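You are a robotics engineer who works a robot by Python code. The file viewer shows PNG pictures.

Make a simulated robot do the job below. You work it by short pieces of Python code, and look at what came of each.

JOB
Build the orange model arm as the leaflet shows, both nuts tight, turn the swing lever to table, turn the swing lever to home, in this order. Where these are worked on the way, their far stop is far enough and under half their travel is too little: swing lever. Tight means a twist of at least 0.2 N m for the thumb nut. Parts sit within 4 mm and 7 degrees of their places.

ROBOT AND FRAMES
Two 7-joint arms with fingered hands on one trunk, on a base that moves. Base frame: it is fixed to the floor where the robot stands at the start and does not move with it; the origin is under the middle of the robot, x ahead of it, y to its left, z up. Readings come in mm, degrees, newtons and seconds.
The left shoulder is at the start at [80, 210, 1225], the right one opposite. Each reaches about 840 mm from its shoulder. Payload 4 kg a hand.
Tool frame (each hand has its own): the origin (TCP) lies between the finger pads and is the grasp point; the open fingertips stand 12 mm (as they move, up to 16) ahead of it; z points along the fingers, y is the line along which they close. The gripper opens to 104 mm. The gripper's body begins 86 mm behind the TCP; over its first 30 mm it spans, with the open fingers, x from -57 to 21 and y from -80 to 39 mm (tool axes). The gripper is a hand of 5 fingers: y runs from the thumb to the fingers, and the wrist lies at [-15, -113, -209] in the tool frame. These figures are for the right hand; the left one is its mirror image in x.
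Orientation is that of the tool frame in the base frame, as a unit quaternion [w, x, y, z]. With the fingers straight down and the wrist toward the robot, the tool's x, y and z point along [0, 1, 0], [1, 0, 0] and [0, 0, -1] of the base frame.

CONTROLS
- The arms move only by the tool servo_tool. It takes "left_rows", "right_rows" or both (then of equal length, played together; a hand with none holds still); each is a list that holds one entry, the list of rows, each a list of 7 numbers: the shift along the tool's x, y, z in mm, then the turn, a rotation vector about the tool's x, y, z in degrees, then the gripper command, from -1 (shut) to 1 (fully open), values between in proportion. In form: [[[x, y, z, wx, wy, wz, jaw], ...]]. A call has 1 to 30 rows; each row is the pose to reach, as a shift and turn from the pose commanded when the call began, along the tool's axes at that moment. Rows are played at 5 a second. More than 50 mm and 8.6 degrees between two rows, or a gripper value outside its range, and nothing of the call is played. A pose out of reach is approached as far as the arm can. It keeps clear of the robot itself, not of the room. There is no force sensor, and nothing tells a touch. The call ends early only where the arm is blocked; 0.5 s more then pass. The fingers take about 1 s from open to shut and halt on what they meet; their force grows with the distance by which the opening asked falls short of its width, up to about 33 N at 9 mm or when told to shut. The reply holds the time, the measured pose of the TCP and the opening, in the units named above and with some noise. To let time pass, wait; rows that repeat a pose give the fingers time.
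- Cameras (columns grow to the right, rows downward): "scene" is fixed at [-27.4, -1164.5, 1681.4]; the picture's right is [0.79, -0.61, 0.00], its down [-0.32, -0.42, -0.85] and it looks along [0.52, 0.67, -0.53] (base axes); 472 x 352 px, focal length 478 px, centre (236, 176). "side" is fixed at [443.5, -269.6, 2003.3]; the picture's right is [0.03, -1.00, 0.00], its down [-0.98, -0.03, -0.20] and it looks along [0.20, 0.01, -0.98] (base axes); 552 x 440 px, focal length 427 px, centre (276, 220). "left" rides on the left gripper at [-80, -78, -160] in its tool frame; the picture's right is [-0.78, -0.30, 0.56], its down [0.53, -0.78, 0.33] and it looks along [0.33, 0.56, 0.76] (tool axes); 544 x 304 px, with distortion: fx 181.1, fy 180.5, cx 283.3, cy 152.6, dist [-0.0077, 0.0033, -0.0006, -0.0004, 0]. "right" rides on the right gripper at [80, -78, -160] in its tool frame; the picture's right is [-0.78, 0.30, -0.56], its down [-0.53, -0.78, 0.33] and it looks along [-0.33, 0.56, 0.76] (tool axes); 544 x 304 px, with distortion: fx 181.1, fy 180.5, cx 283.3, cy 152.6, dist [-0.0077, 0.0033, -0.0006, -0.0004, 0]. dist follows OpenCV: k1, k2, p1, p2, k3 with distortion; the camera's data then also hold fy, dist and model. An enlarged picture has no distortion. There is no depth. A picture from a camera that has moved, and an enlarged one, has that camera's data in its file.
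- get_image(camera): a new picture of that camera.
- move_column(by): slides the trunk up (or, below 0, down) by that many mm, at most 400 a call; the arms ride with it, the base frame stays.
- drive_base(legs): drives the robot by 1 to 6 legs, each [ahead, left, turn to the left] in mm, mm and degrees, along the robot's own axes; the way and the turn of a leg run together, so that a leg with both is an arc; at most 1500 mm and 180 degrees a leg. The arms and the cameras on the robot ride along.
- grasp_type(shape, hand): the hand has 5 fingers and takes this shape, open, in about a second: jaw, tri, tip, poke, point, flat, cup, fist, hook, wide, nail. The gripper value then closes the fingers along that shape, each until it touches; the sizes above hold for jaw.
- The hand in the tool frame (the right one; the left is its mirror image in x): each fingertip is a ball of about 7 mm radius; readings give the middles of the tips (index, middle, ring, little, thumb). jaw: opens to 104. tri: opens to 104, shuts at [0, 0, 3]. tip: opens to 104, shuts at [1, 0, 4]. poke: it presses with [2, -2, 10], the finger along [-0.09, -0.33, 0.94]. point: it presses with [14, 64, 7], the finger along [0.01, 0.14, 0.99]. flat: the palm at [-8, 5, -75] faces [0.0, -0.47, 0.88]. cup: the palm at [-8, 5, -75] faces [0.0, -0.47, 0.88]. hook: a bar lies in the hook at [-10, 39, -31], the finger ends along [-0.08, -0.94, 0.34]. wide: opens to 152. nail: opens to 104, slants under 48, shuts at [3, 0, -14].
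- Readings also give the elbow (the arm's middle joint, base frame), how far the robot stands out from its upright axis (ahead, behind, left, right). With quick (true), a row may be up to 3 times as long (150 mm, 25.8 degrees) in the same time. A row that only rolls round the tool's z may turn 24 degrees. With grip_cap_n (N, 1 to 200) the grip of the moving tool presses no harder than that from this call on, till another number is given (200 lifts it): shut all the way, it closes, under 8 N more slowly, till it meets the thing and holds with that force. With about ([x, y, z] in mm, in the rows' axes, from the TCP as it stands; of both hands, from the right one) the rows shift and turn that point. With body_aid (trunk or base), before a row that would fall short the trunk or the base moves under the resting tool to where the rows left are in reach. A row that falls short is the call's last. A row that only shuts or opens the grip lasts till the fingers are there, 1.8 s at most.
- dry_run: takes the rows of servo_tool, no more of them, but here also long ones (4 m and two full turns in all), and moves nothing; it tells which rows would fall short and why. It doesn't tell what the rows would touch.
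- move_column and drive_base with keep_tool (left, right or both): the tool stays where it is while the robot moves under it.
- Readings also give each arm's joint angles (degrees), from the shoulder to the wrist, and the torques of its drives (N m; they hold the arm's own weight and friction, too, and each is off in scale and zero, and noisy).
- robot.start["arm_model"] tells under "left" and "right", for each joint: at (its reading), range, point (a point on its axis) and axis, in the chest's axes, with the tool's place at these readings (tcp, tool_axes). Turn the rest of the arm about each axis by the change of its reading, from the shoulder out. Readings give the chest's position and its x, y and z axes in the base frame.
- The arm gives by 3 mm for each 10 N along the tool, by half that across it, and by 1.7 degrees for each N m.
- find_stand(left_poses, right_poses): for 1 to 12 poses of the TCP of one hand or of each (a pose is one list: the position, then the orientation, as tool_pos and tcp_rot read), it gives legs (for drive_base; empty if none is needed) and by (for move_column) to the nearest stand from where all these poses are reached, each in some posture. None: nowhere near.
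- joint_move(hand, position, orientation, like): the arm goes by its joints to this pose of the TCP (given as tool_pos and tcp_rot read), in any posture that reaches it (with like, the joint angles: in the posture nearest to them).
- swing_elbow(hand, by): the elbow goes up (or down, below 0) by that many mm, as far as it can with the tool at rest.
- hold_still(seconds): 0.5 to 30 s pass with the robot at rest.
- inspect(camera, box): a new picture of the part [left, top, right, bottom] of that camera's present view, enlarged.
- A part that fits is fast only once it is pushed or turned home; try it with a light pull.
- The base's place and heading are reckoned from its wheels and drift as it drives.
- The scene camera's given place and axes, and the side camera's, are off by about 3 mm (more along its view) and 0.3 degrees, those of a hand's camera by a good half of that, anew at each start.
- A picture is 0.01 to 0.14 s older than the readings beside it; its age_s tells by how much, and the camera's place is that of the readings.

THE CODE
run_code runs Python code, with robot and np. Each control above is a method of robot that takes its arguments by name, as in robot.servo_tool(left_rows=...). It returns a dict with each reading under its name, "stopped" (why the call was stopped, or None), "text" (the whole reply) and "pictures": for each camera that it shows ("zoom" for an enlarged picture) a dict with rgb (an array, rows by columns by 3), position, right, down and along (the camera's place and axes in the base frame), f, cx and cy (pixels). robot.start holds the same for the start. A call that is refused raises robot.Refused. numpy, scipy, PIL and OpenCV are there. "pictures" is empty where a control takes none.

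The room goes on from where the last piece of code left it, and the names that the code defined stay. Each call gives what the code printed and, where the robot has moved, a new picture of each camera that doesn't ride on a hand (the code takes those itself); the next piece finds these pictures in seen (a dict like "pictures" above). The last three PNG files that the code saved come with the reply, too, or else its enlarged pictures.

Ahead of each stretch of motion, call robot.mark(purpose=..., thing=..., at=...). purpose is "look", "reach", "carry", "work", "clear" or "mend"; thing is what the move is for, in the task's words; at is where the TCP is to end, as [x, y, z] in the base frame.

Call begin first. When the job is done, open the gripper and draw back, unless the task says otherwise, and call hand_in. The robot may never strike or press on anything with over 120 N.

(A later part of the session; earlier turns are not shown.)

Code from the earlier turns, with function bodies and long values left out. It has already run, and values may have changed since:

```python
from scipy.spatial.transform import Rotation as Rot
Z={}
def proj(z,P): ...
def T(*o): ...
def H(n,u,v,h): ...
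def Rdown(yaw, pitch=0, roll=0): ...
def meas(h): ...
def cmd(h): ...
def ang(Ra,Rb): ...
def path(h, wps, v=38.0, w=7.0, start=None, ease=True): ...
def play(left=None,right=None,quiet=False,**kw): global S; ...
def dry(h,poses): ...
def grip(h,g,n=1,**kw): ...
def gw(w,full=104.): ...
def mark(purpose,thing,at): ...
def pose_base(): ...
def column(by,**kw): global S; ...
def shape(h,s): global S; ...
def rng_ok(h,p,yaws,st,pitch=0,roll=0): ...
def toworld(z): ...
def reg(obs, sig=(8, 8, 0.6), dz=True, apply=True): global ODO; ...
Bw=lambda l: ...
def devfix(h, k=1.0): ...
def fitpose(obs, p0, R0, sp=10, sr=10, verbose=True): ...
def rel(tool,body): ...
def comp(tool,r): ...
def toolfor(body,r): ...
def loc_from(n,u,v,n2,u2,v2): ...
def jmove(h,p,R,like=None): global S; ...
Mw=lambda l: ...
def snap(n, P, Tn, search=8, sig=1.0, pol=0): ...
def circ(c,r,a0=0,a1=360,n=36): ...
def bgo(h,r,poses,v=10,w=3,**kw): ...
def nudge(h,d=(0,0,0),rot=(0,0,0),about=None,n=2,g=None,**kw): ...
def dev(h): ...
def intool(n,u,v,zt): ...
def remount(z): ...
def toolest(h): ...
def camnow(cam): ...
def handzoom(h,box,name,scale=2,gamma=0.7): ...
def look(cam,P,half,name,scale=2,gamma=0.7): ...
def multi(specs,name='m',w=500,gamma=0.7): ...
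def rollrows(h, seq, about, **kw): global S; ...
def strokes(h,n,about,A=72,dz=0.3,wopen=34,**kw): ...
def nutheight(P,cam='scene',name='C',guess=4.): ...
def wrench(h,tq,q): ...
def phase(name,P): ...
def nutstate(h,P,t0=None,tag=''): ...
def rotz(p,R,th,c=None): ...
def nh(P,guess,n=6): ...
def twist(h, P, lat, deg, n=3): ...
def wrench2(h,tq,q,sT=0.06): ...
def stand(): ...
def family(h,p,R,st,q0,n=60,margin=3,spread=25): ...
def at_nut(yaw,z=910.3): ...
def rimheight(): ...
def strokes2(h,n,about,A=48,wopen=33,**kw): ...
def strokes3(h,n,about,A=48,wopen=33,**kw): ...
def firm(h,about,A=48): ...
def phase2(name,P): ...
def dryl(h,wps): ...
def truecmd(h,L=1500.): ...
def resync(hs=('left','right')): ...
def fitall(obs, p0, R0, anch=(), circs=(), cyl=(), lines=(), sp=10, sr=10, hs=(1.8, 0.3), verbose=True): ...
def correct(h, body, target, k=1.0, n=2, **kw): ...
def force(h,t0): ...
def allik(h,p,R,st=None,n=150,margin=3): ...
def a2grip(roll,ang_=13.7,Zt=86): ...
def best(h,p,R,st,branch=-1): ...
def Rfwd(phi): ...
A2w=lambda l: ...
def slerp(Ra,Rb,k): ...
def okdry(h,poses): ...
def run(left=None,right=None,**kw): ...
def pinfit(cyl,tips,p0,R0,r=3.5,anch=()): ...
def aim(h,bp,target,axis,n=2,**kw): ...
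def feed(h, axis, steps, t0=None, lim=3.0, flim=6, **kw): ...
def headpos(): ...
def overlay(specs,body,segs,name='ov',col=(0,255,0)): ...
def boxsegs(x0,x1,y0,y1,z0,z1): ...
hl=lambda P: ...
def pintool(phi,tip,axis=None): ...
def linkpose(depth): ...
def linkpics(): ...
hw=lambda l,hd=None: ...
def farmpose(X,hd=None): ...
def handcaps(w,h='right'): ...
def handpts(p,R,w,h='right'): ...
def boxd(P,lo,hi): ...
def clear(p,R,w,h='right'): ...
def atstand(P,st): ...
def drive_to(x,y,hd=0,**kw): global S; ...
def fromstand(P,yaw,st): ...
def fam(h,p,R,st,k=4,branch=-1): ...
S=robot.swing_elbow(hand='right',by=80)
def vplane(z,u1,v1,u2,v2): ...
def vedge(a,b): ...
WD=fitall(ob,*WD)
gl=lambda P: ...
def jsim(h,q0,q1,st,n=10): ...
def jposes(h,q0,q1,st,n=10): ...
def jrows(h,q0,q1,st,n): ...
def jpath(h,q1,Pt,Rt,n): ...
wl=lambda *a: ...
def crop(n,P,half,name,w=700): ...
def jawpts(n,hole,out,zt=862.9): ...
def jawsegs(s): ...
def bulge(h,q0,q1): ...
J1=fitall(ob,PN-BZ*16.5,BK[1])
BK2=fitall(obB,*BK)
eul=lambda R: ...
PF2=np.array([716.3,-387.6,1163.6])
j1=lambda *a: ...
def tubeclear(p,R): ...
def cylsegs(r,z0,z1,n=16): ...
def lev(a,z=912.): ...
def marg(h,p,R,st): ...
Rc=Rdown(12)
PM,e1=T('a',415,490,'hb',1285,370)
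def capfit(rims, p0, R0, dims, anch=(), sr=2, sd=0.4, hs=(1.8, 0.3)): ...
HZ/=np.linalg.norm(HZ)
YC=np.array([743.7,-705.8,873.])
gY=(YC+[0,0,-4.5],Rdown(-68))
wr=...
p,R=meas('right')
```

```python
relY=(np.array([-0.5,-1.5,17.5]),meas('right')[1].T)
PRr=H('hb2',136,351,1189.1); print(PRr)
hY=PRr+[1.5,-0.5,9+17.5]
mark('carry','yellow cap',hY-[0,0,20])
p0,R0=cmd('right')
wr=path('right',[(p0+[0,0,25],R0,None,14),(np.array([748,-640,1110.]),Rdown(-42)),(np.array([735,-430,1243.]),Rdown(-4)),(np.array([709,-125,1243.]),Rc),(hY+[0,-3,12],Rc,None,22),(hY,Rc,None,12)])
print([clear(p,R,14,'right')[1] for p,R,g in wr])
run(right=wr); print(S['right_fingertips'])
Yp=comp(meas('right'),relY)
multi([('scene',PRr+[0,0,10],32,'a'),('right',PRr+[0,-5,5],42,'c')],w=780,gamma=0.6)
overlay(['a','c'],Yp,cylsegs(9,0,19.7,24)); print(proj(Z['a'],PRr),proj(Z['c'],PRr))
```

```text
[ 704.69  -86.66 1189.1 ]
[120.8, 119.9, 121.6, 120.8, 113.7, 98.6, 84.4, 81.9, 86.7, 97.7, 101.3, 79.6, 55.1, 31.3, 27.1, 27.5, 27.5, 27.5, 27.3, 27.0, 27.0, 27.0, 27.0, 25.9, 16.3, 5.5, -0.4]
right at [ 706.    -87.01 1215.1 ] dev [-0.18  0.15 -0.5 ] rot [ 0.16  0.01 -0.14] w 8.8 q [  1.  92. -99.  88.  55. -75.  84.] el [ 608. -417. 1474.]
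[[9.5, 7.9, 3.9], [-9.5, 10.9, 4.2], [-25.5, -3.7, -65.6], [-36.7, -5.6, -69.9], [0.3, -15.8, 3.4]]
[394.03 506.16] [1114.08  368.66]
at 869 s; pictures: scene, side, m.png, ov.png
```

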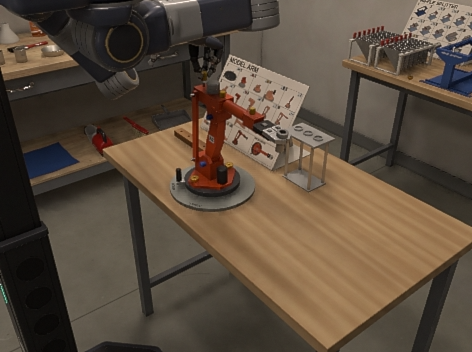

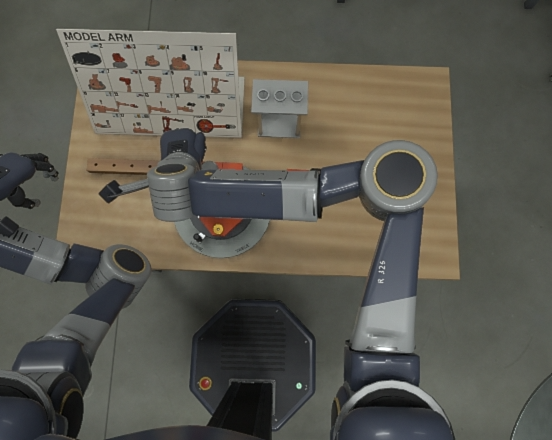

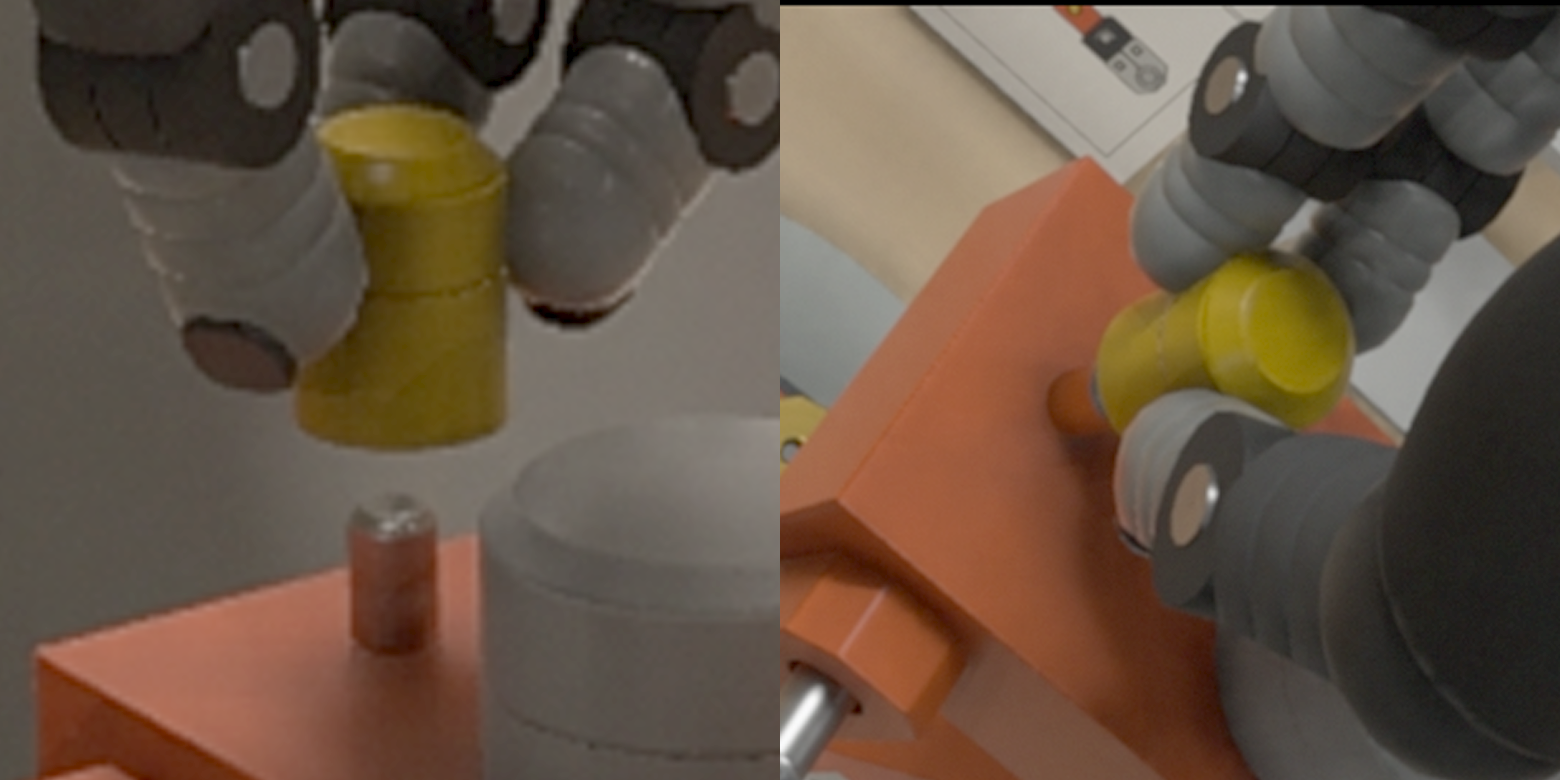

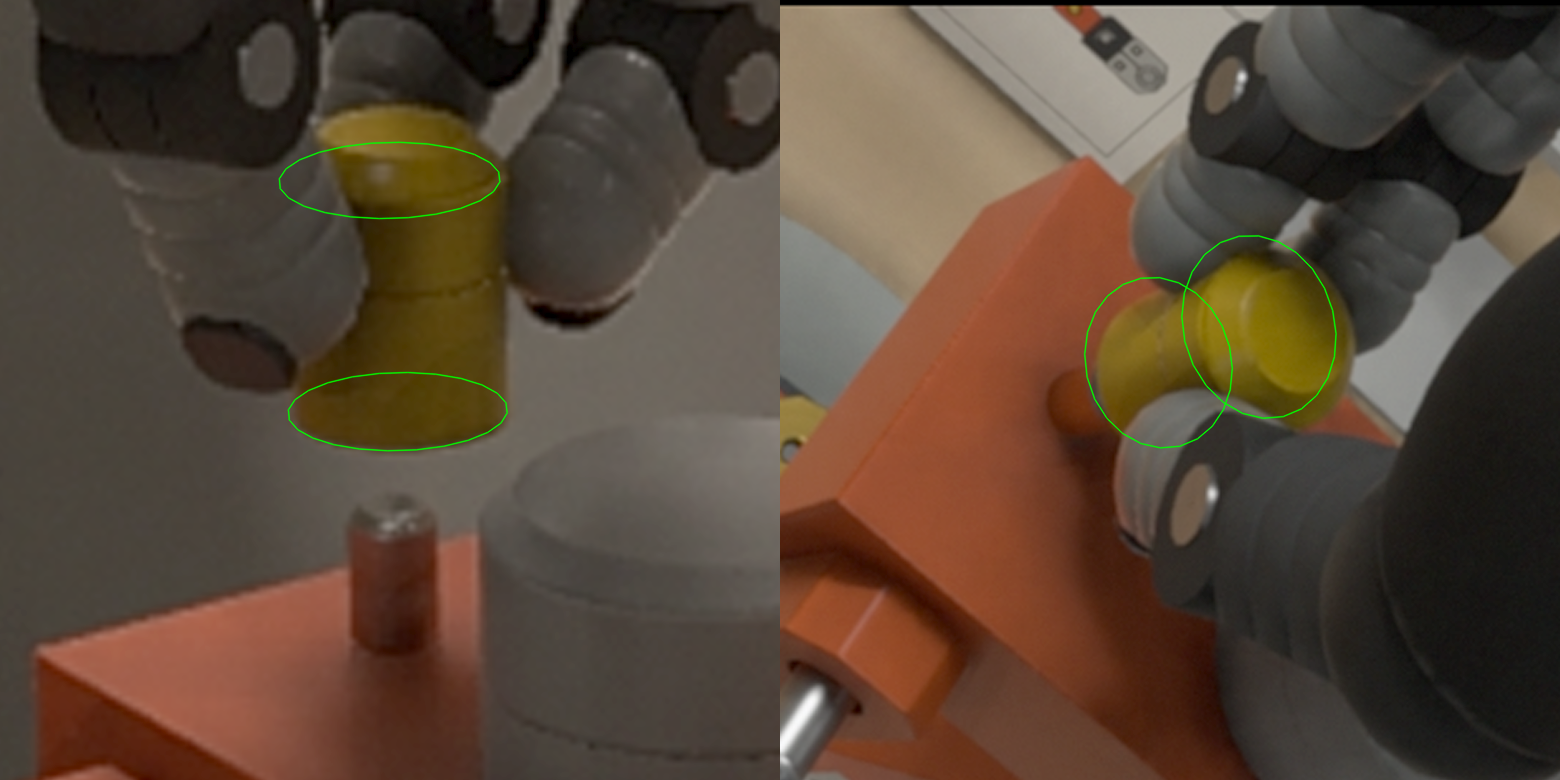

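```python
hc2,e=T('a',36,655,'hb2',19,559); hc1=H('hb2',50,193,hc2[2]+0.25); PRr,e2=T('a',393,504,'hb2',136,351); print(hc2,e,hc1,PRr,e2)
rims=[('a',(0,None),[(296,412),(320,437),(360,447),(400,449),(450,445),(490,433),(508,412)]),('a',(0,2),[(370,206),(410,206),(460,198),(495,183),(505,170)]),('a',(1,3),[(320,132),(470,128),(395,155),(395,106)]),
('c',(0,None),[(1097,365),(1102,340),(1120,312),(1100,395),(1113,423)]),('c',(0,2),[(1199,325),(1207,288),(1230,261),(1205,365),(1222,392),(1353,350),(1340,400)]),('c',(1,3),[(1246,320),(1258,280),(1290,268),(1325,288),(1345,335),(1335,378),(1302,393),(1262,370)])]
Yf=capfit(rims,Yp[0],Yp[1],[8.7,6.2,20.3,23],anch=[('c',hc1,1087,157),('c',hc2,838,499)],sr=3); print(Yf[0]-PRr,Yf[1][:,2])
relY=rel(meas('right'),Yf)
if np.linalg.norm((Yf[0]-PRr)[:2])<3:
    aim('right',Yf,PRr+HZ*1.5,HZ,n=3)
    Yp=comp(meas('right'),relY); print(Yp[0]-PRr)
    multi([('scene',PRr+[0,0,6],32,'a'),('right',PRr+[0,-5,5],42,'c')],w=780,gamma=0.6)
    overlay(['a','c'],(PRr+HZ*1.5,Yp[1]),cylsegs(8.7,0,20.3,24)); print(proj(Z['c'],hc1),proj(Z['c'],hc2))
```

```text
[ 679.38  -70.66 1177.28] [0.0, 0.0] [ 729.98  -71.   1177.53] [ 704.59  -86.7  1189.32] [0.02, 0.02]
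shift [ 0.43  0.01 -0.05] tilt [-0.32  0.83] sd [0.32 0.31 0.2  0.63 0.74] dims [ 8.92  6.04 20.46 23.68] cam [-0.93 -1.4  -0.33  0.17 -0.01  0.11] 
 res [-0.2  0.   0.1  0.   0.1  0.1 -0.2  0.   0.  -0.1 -0.1 -0.   0.   0.1 -0.1  0.1  0.1  0.1 -0.   0.1 -0.   0.1  0.1 -0.1  0.2 -0.1  0.1  0.2 -0.3  0.1  0.1 -0.1 -0.2  0.1  0.  -0.2  0.2 -0.1 -0.2
  0. ]
[ 0.47 -1.05  8.22] [0.01 0.   1.  ]
right at [ 705.23  -85.99 1208.8 ] dev [-0.16  0.47 -0.1 ] rot [ 0.04  0.38 -0.13] w 8.8 q [   1.   92. -100.   90.   53.  -73.   86.] el [ 609. -416. 1469.]
[-0.11  0.26  1.9 ]
[1072.77  144.5 ] [826.87 482.75]
at 870 s; pictures: scene, side, m.png, ov.png
```

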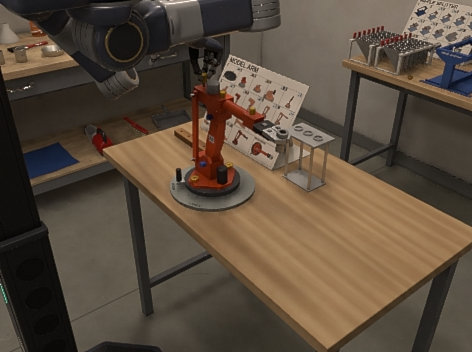

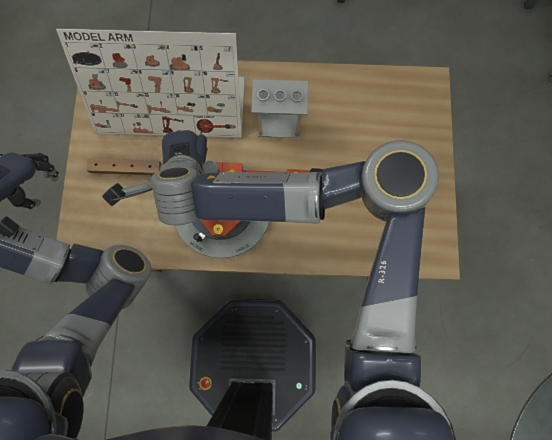

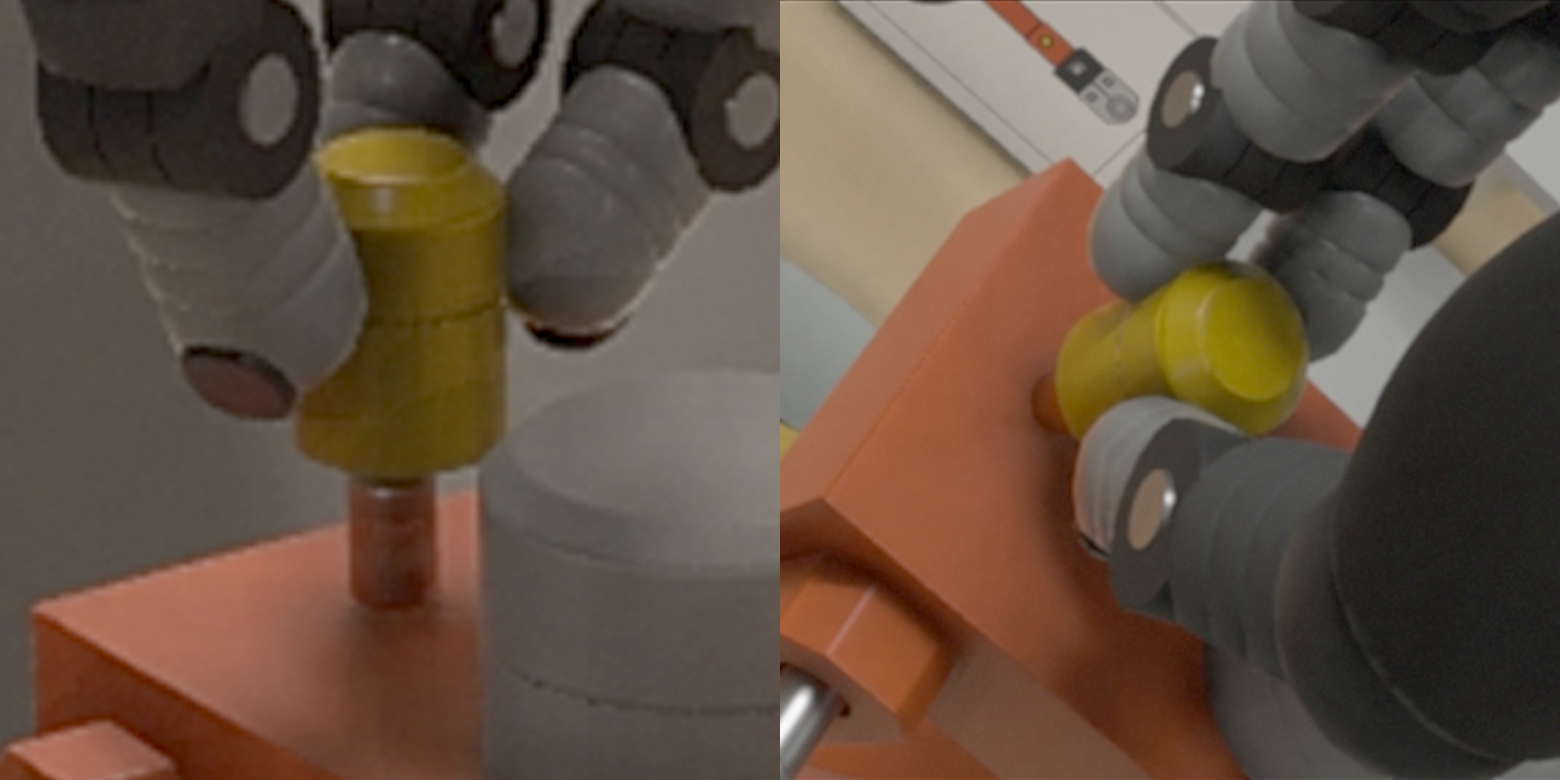

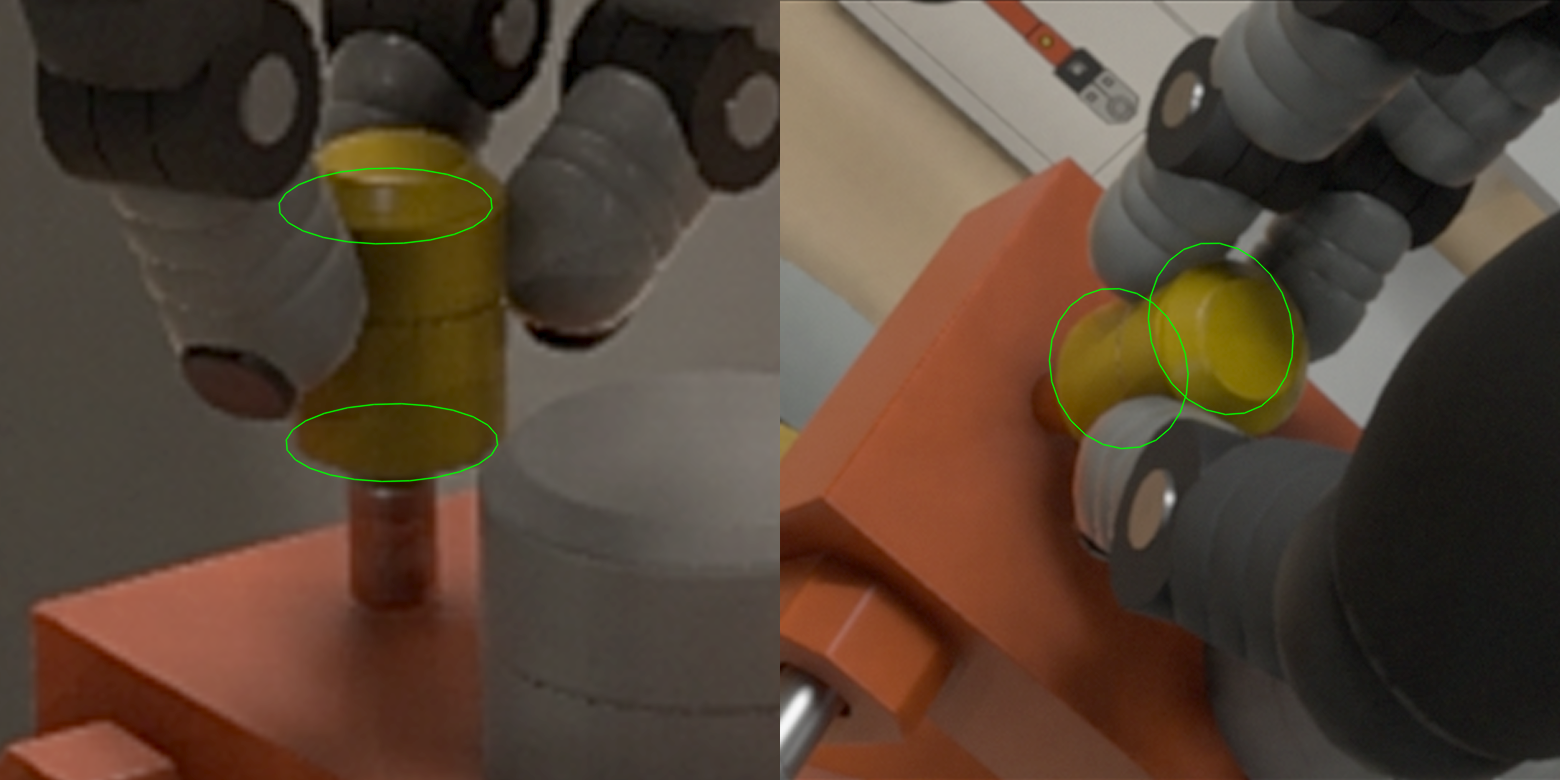

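```python
t00=np.array(S['right_joint torques'])
p0,R0=cmd('right'); d=np.array([-0.2,0.8,0])
play(right=[(p0+d-HZ*k,R0,-1) for k in (1,3,5.5,8)]); print(force('right',t00), comp(meas('right'),relY)[0]-PRr)
multi([('scene',PRr+[0,0,2],32,'a'),('right',PRr+[0,-5,0],42,'c')],w=780,gamma=0.6)
overlay(['a','c'],(PRr-HZ*5.5,Yp[1]),cylsegs(8.7,0,20.3,24))
```

```text
right at [ 705.54  -85.5  1200.7 ] dev [ 0.31  0.05 -0.21] rot [ 0.04  0.38 -0.13] w 8.8 q [   1.   90. -101.   89.   52.  -73.   87.] el [ 607. -417. 1463.]
[-0.51 -1.09  1.92] [ 0.21  0.75 -6.2 ]
at 871 s; pictures: scene, side, m.png, ov.png
```

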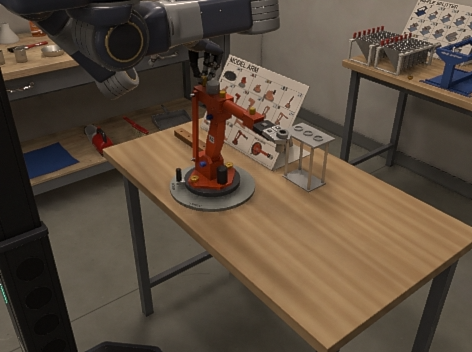

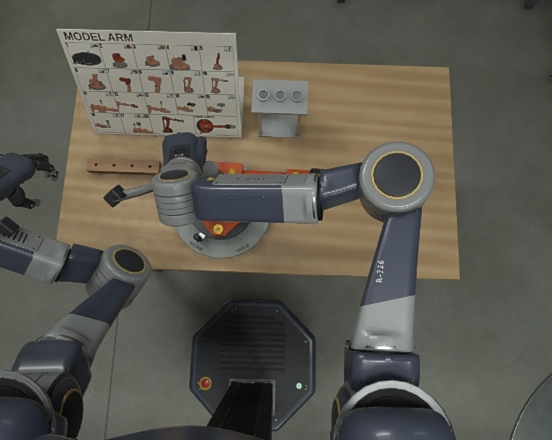

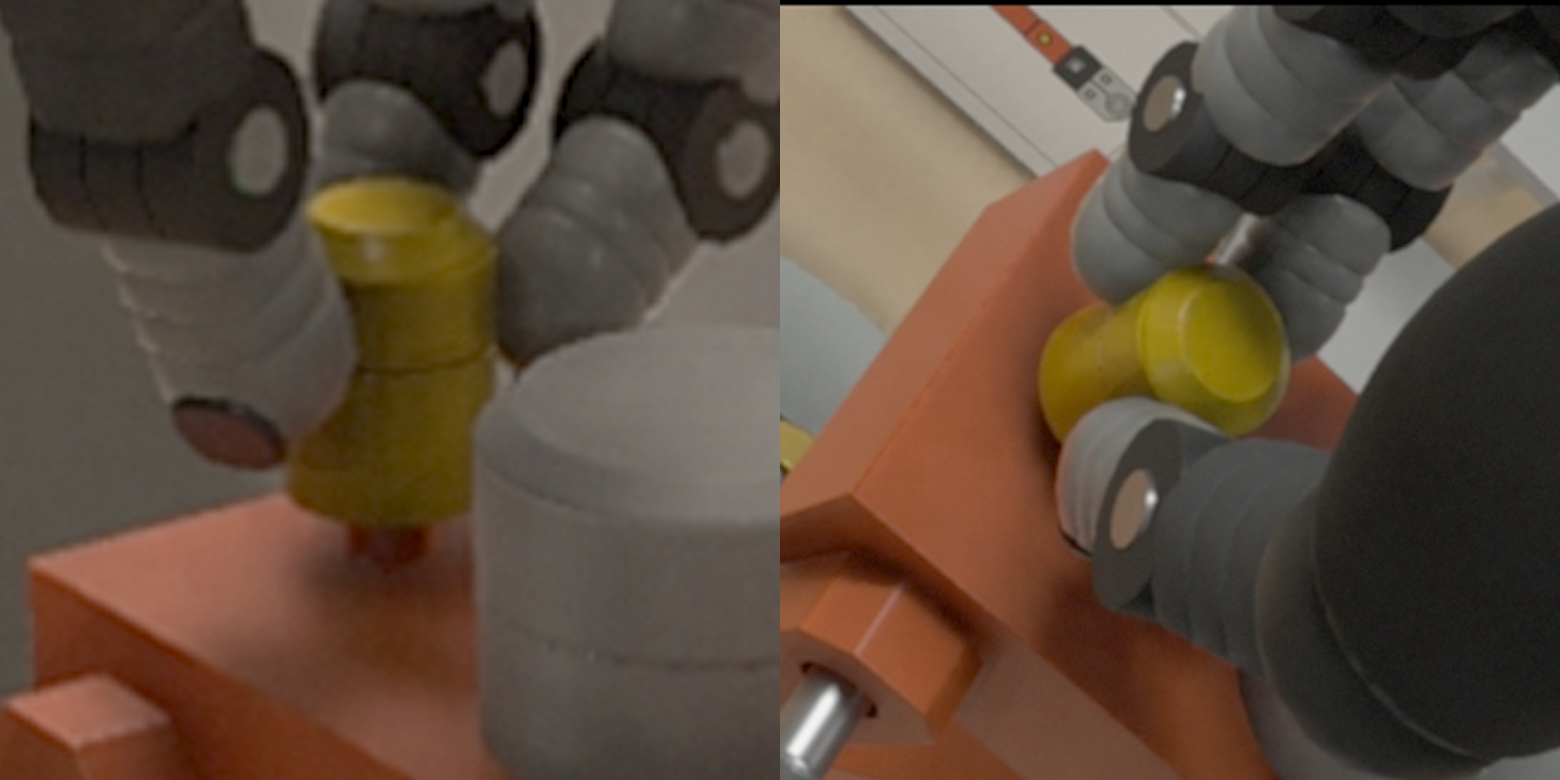

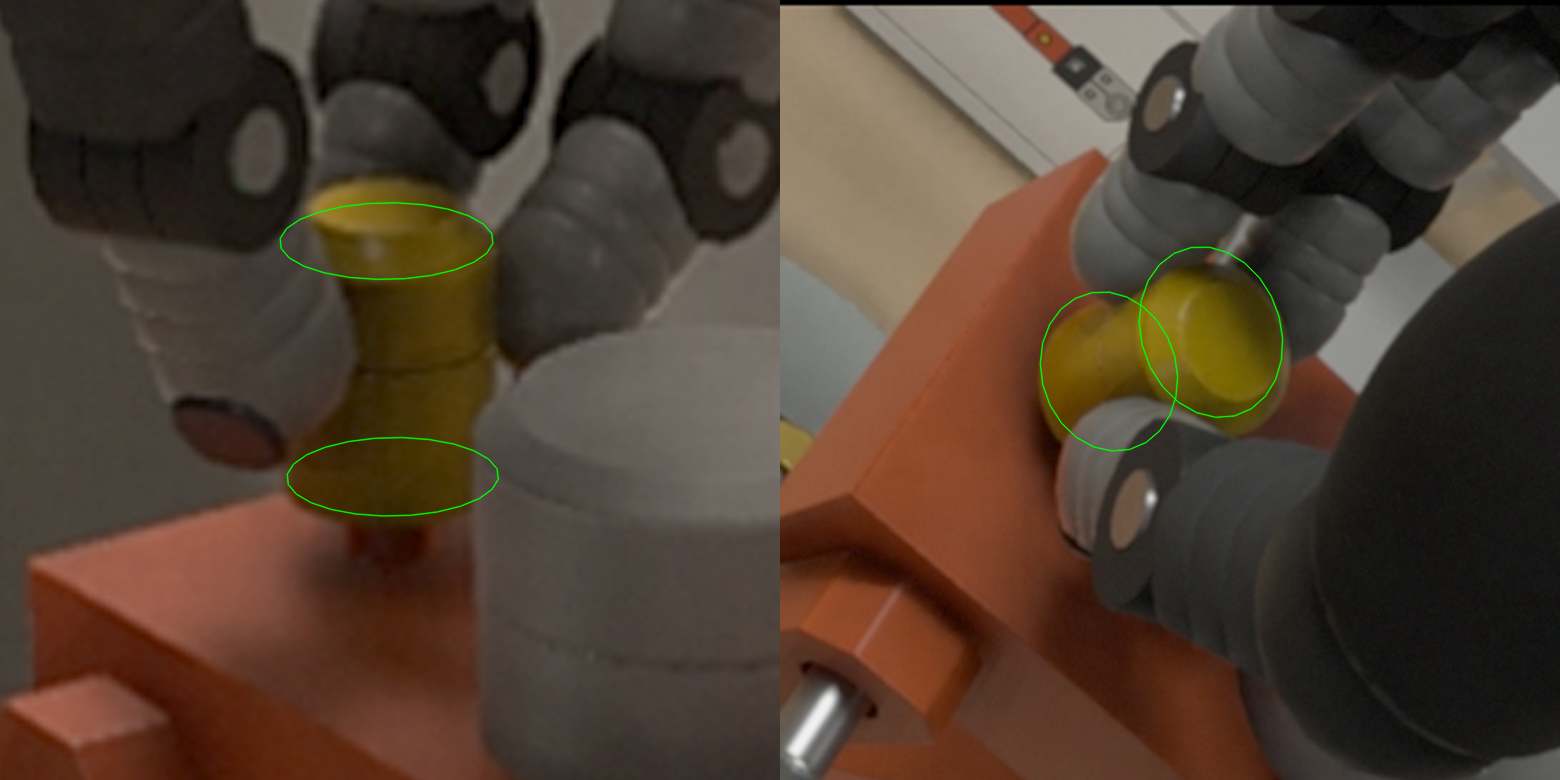

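```python
mark('work','yellow cap',cmd('right')[0]-HZ*6.5)
t01=np.array(S['right_joint torques'])
nudge('right',-HZ*6.5,n=3); print(force('right',t00),force('right',t01), comp(meas('right'),relY)[0]-PRr)
multi([('scene',PRr+[0,0,0],32,'a'),('right',PRr+[0,-5,0],42,'c')],w=780,gamma=0.6)
overlay(['a','c'],(PRr-HZ*11.7,Yp[1]),cylsegs(8.7,0,20.3,24)); print(proj(Z['a'],hc2))
```

```text
right at [ 704.45  -85.37 1196.3 ] dev [-0.82  0.09  1.89] rot [ 0.13  0.31 -0.13] w 8.8 q [   1.   90. -101.   89.   51.  -72.   87.] el [ 606. -416. 1461.]
[ 0.46  0.12 -3.22] [ 0.98  1.16 -5.1 ] [ -0.87   0.91 -10.6 ]
[ 31.39 541.62]
at 872 s; pictures: scene, side, m.png, ov.png
```

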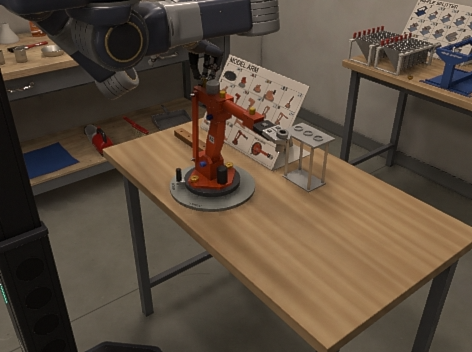

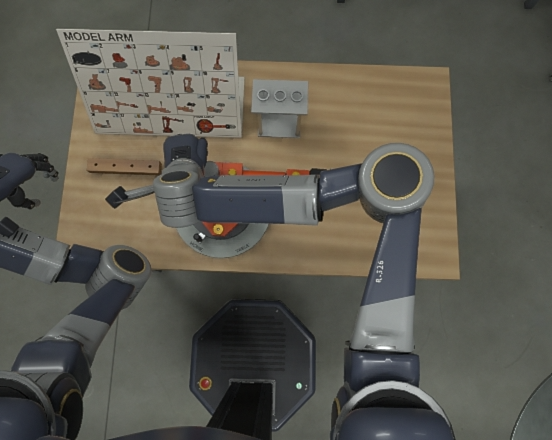

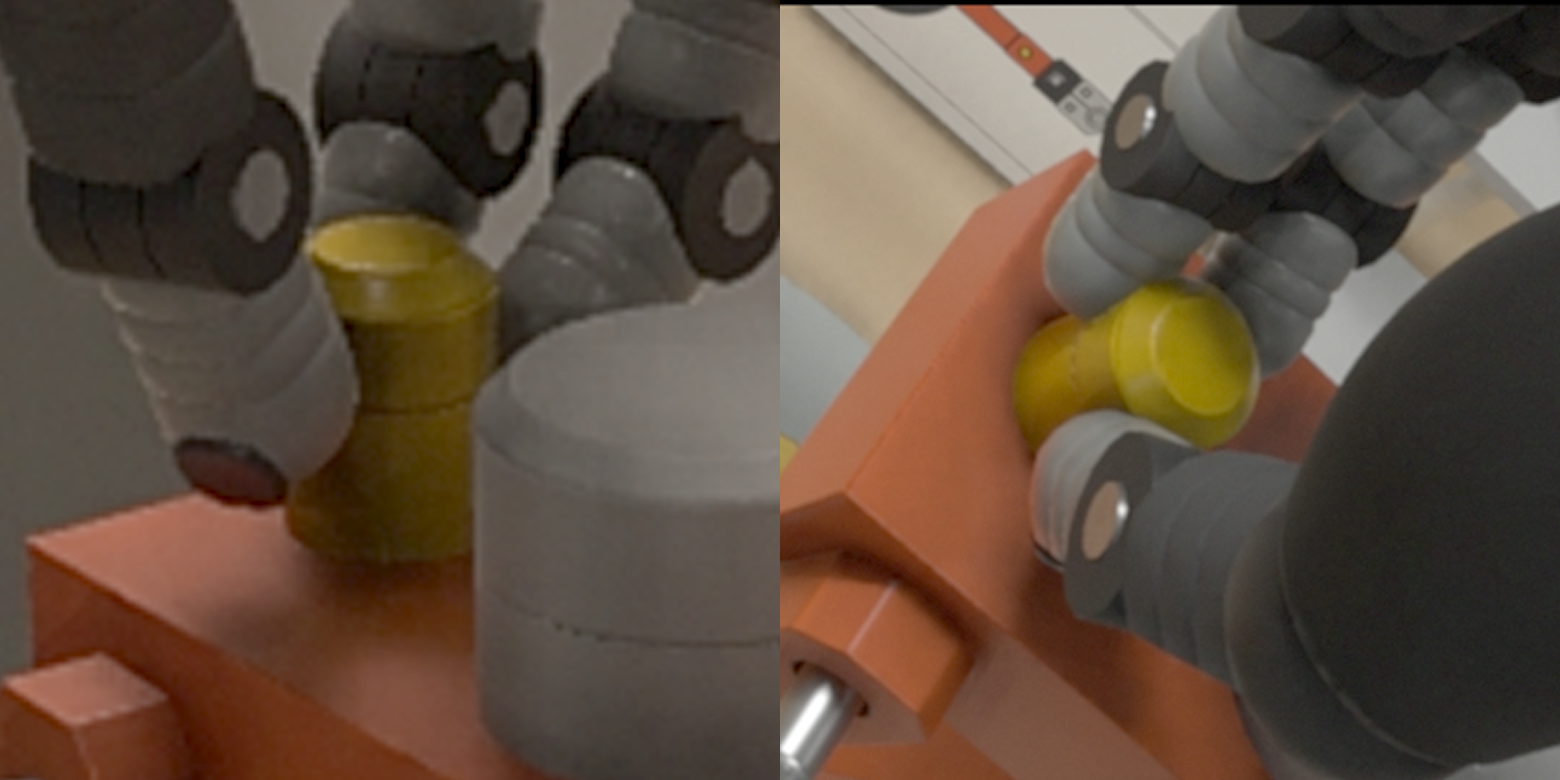

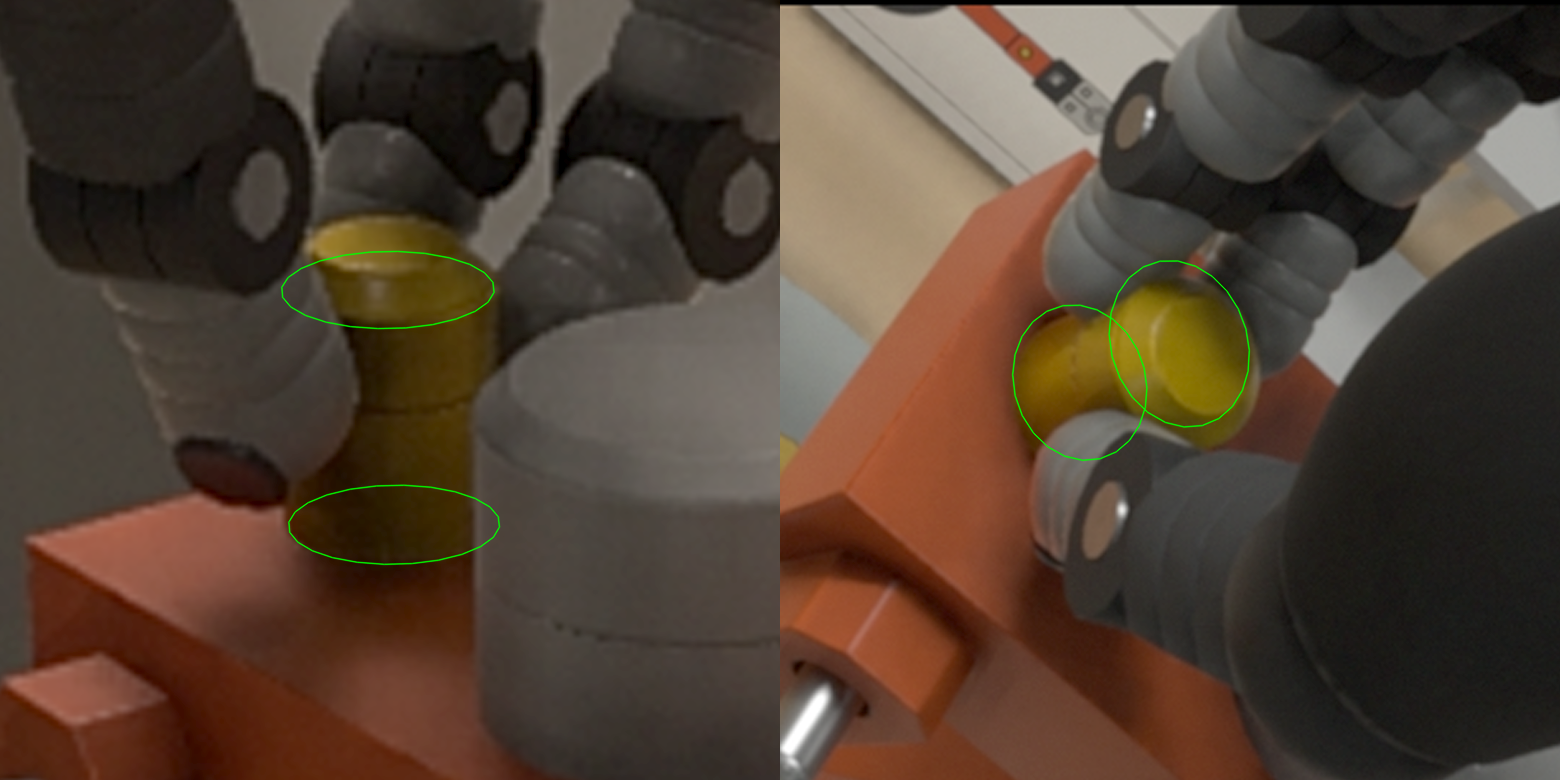

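```python
nudge('right',HZ*4.5,n=2); print(force('right',t00), comp(meas('right'),relY)[0]-PRr)
multi([('scene',PRr+[0,0,0],32,'a'),('right',PRr+[0,-5,0],42,'c')],w=780,gamma=0.6)
```

```text
right at [ 705.23  -86.19 1196.2 ] dev [-0.01 -0.67 -2.71] rot [ 0.11  0.47 -0.12] w 8.5 q [   1.   90. -101.   89.   51.  -73.   87.] el [ 609. -418. 1463.]
[-0.79 -1.63  6.83] [ -0.14   0.08 -10.7 ]
at 873 s; pictures: scene, side, m.png
```

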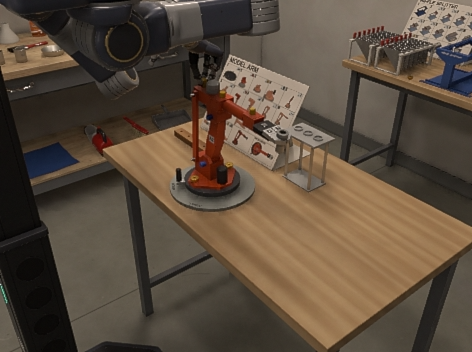

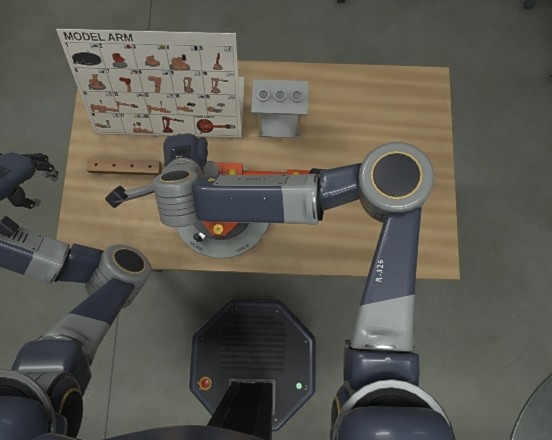

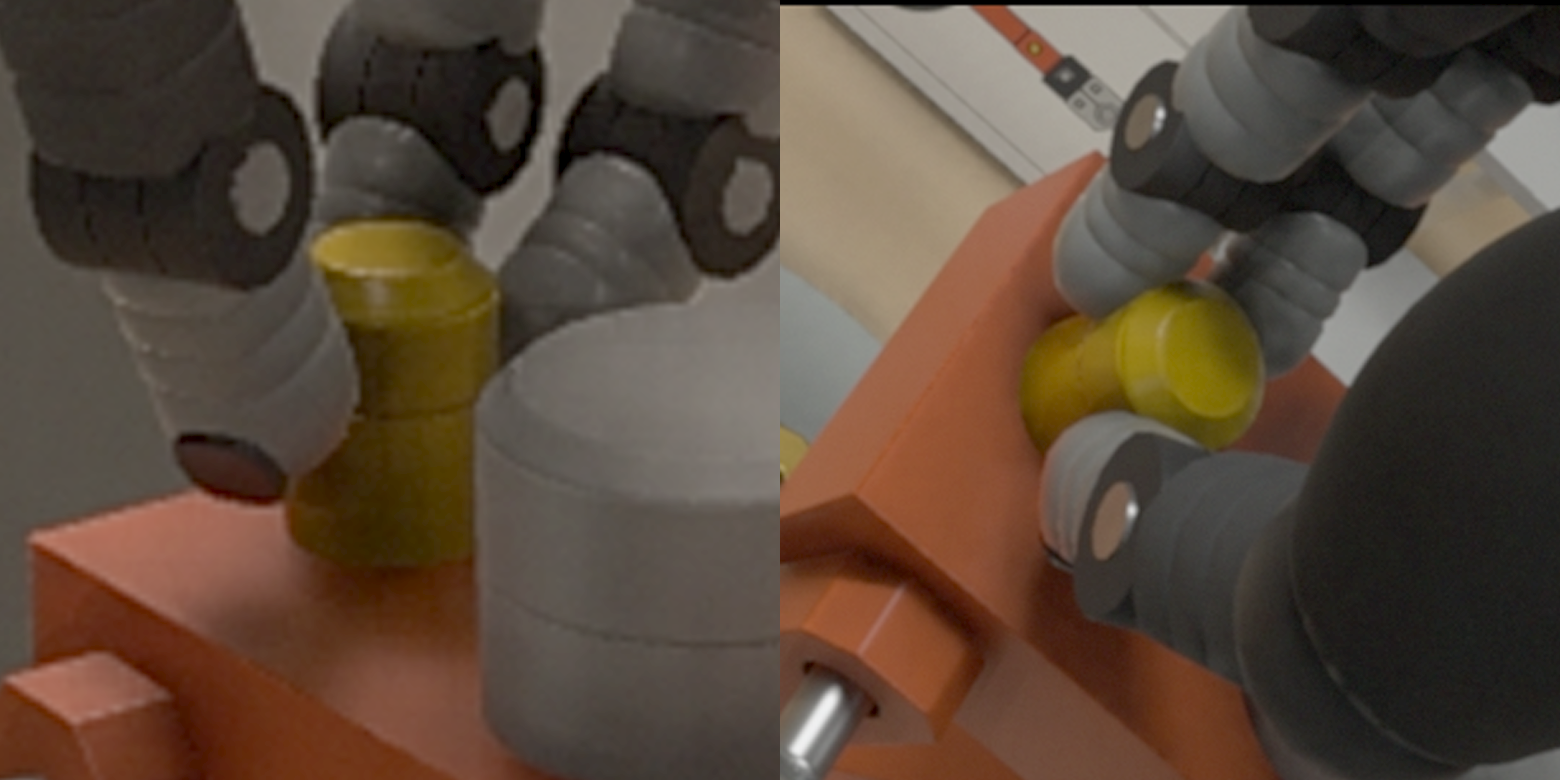

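```python
p0,R0=cmd('right'); p1=p0-HZ*3
mark('clear','yellow cap',p1+[0,0,42])
rel_=[(p1,R0,-1),(p1,R0,gw(22)),(p1,R0,gw(30)),(p1,R0,gw(30))]
play(right=rel_+path('right',[(p1+[0,0,22],R0,gw(30),12),(p1+[0,-8,42],R0,gw(28),25)],start=(p1,R0,gw(30))))
multi([('scene',PM+[0,10,0],60,'a0'),('scene',PF2+[-14,15,-8],70,'a')],w=760,gamma=0.6,name='m0')
```

```text
right at [ 704.93  -93.69 1238.8 ] dev [-0.32 -0.2   0.89] rot [ 0.13  0.31 -0.13] w 27.0 q [  3.  95. -97.  91.  57. -75.  84.] el [ 604. -425. 1486.]
at 876 s; pictures: scene, side, m0.png
```

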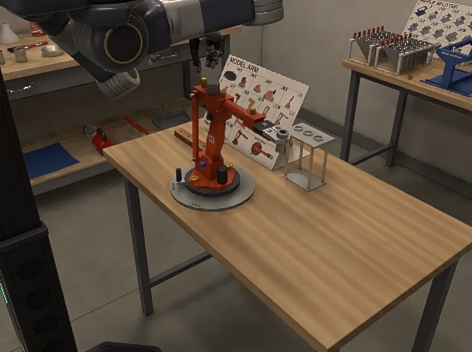

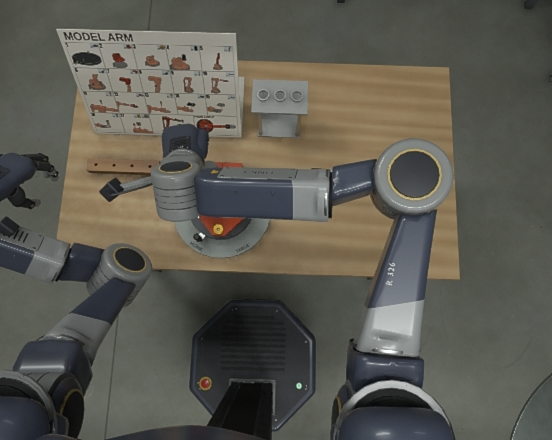

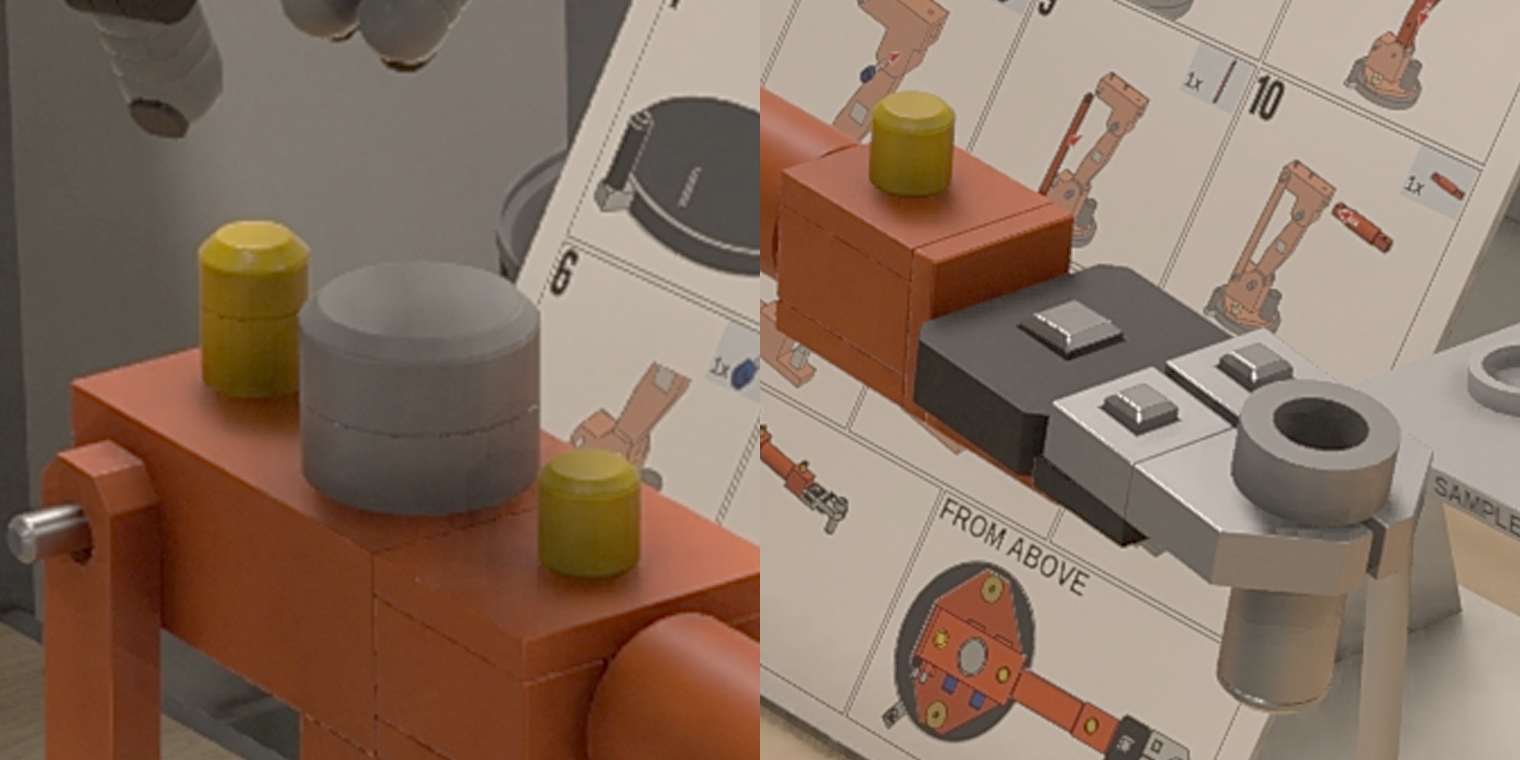

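```python
Z['base_a']=dict(Z['a'])
Wn=fitall([('a',(-17.7,-17.2,0),783,171),('a',(28.1,-17.2,0),934,264),('a',(28.1,17.2,0),1072,218),('rb2',(28.1,17.2,0),780,238),('rb2',(28.1,-17.2,0),776,442),('rb2',(48.2,-0.1,-7.64),897,359),('a',(48.2,-0.1,-7.64),1073,312)],*WD,verbose=False)
Bn=fitall([('a',(-7.4,-7.4,14.2),1019,325),('a',(7.4,-7.4,14.2),1070,359),('a',(7.4,7.4,14.2),1125,336),('a',(46.4,-25.6,0.3),1124,545),('a',(21,-25.6,5.8),1036,458),('a',(34.8,-14,22.5),1140,394),('a',(34.8,14,22.5),1256,353),
('rb2',(-7.4,7.4,14.2),851,319),('rb2',(7.4,7.4,14.2),941,322),('rb2',(7.4,-7.4,14.2),938,412),('rb2',(-7.4,-7.4,14.2),849,408),('rb2',(34.8,14,22.5),1120,283),('rb2',(34.8,-14,22.5),1118,448)],*BK2,verbose=False)
Jn=fitall([('a',(-10.7,-11.9,11.9),1055,402),('a',(35.8,-11.9,11.9),1220,534),('a',(49.9,6.1,11.9),1343,543),('a',(49.9,12.2,11.9),1370,535),('a',(-10.7,12.2,11.9),1153,367),('rb2',(-10.7,-11.9,11.9),1048,521),('rb2',(35.8,-11.9,11.9),1326,545),('rb2',(49.9,6.1,11.9),1407,447),('rb2',(-10.7,12.2,11.9),1047,378)],*J1,verbose=False)
for n_,b in (('wrist',Wn),('block',Bn),('jaw',Jn)): print(n_,b[0],eul(b[1]))
print('block in wrist',rel(Wn,Bn)[0],eul(rel(Wn,Bn)[1]),' jaw in block',rel(Bn,Jn)[0],eul(rel(Bn,Jn)[1]))
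```

```text
wrist [ 703.41 -304.47 1170.16] [-90.28   2.24  -0.78]
block [ 703.09 -351.27 1143.62] [-90.36   5.13   0.61]
jaw [ 688.44 -385.89 1147.05] [-90.77   9.24  -0.27]
block in wrist [ 47.8    0.24 -24.68] [-0.05  2.89  1.4 ]  jaw in block [ 34.26 -14.35   6.67] [-0.44  4.1  -0.84]
at 876 s; pictures: none, as the robot has not moved
```

```python
Bt=Bn[0]+Bn[1]@[0.5,0,14.2]; Rp=Rot.from_rotvec([np.radians(3),0,0]).as_matrix()@Rdown(-0.3); PZ=-Rp[:,2]
hB=Bt+PZ*(11+9)
mark('reach','gripper block',Bt+PZ*11)
wr=path('right',[(np.array([704,-300,1238.]),Rdown(2),gw(20)),(hB+[0,-2,26],Rp,gw(19),25),(hB,Rp,gw(19),14)])
run(right=wr); print(S['right_fingertips'])
multi([('scene',Bt+[0,-12,8],50,'a'),('right',Bt+[0,0,5],45,'c')],w=780,gamma=0.6)
p,R=meas('right')
for n in 'ac': print(n,np.round(proj(Z[n],Bt)),[np.round(proj(Z[n],p+R@np.array(S['right_fingertips'][i]))).tolist() for i in (0,1,4)])
```

```text
right at [ 702.37 -354.61 1179.4 ] dev [-0.55 -0.52  1.71] rot [0.01 0.35 0.23] w 20.2 q [  52.   91. -106.  114.   48.  -60.   79.] el [ 484. -643. 1463.]
[[8.7, 16.7, 3.2], [-9.4, 16.9, 2.6], [-25.1, -7.1, -56.2], [-36.6, -9.4, -62.5], [0.3, -16.9, 3.2]]
a [326. 414.] [[388.0, 230.0], [482.0, 279.0], [233.0, 322.0]]
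c [1150.  399.] [[1220.0, 209.0], [1347.0, 284.0], [1184.0, 516.0]]
at 878 s; pictures: scene, side, m.png
```

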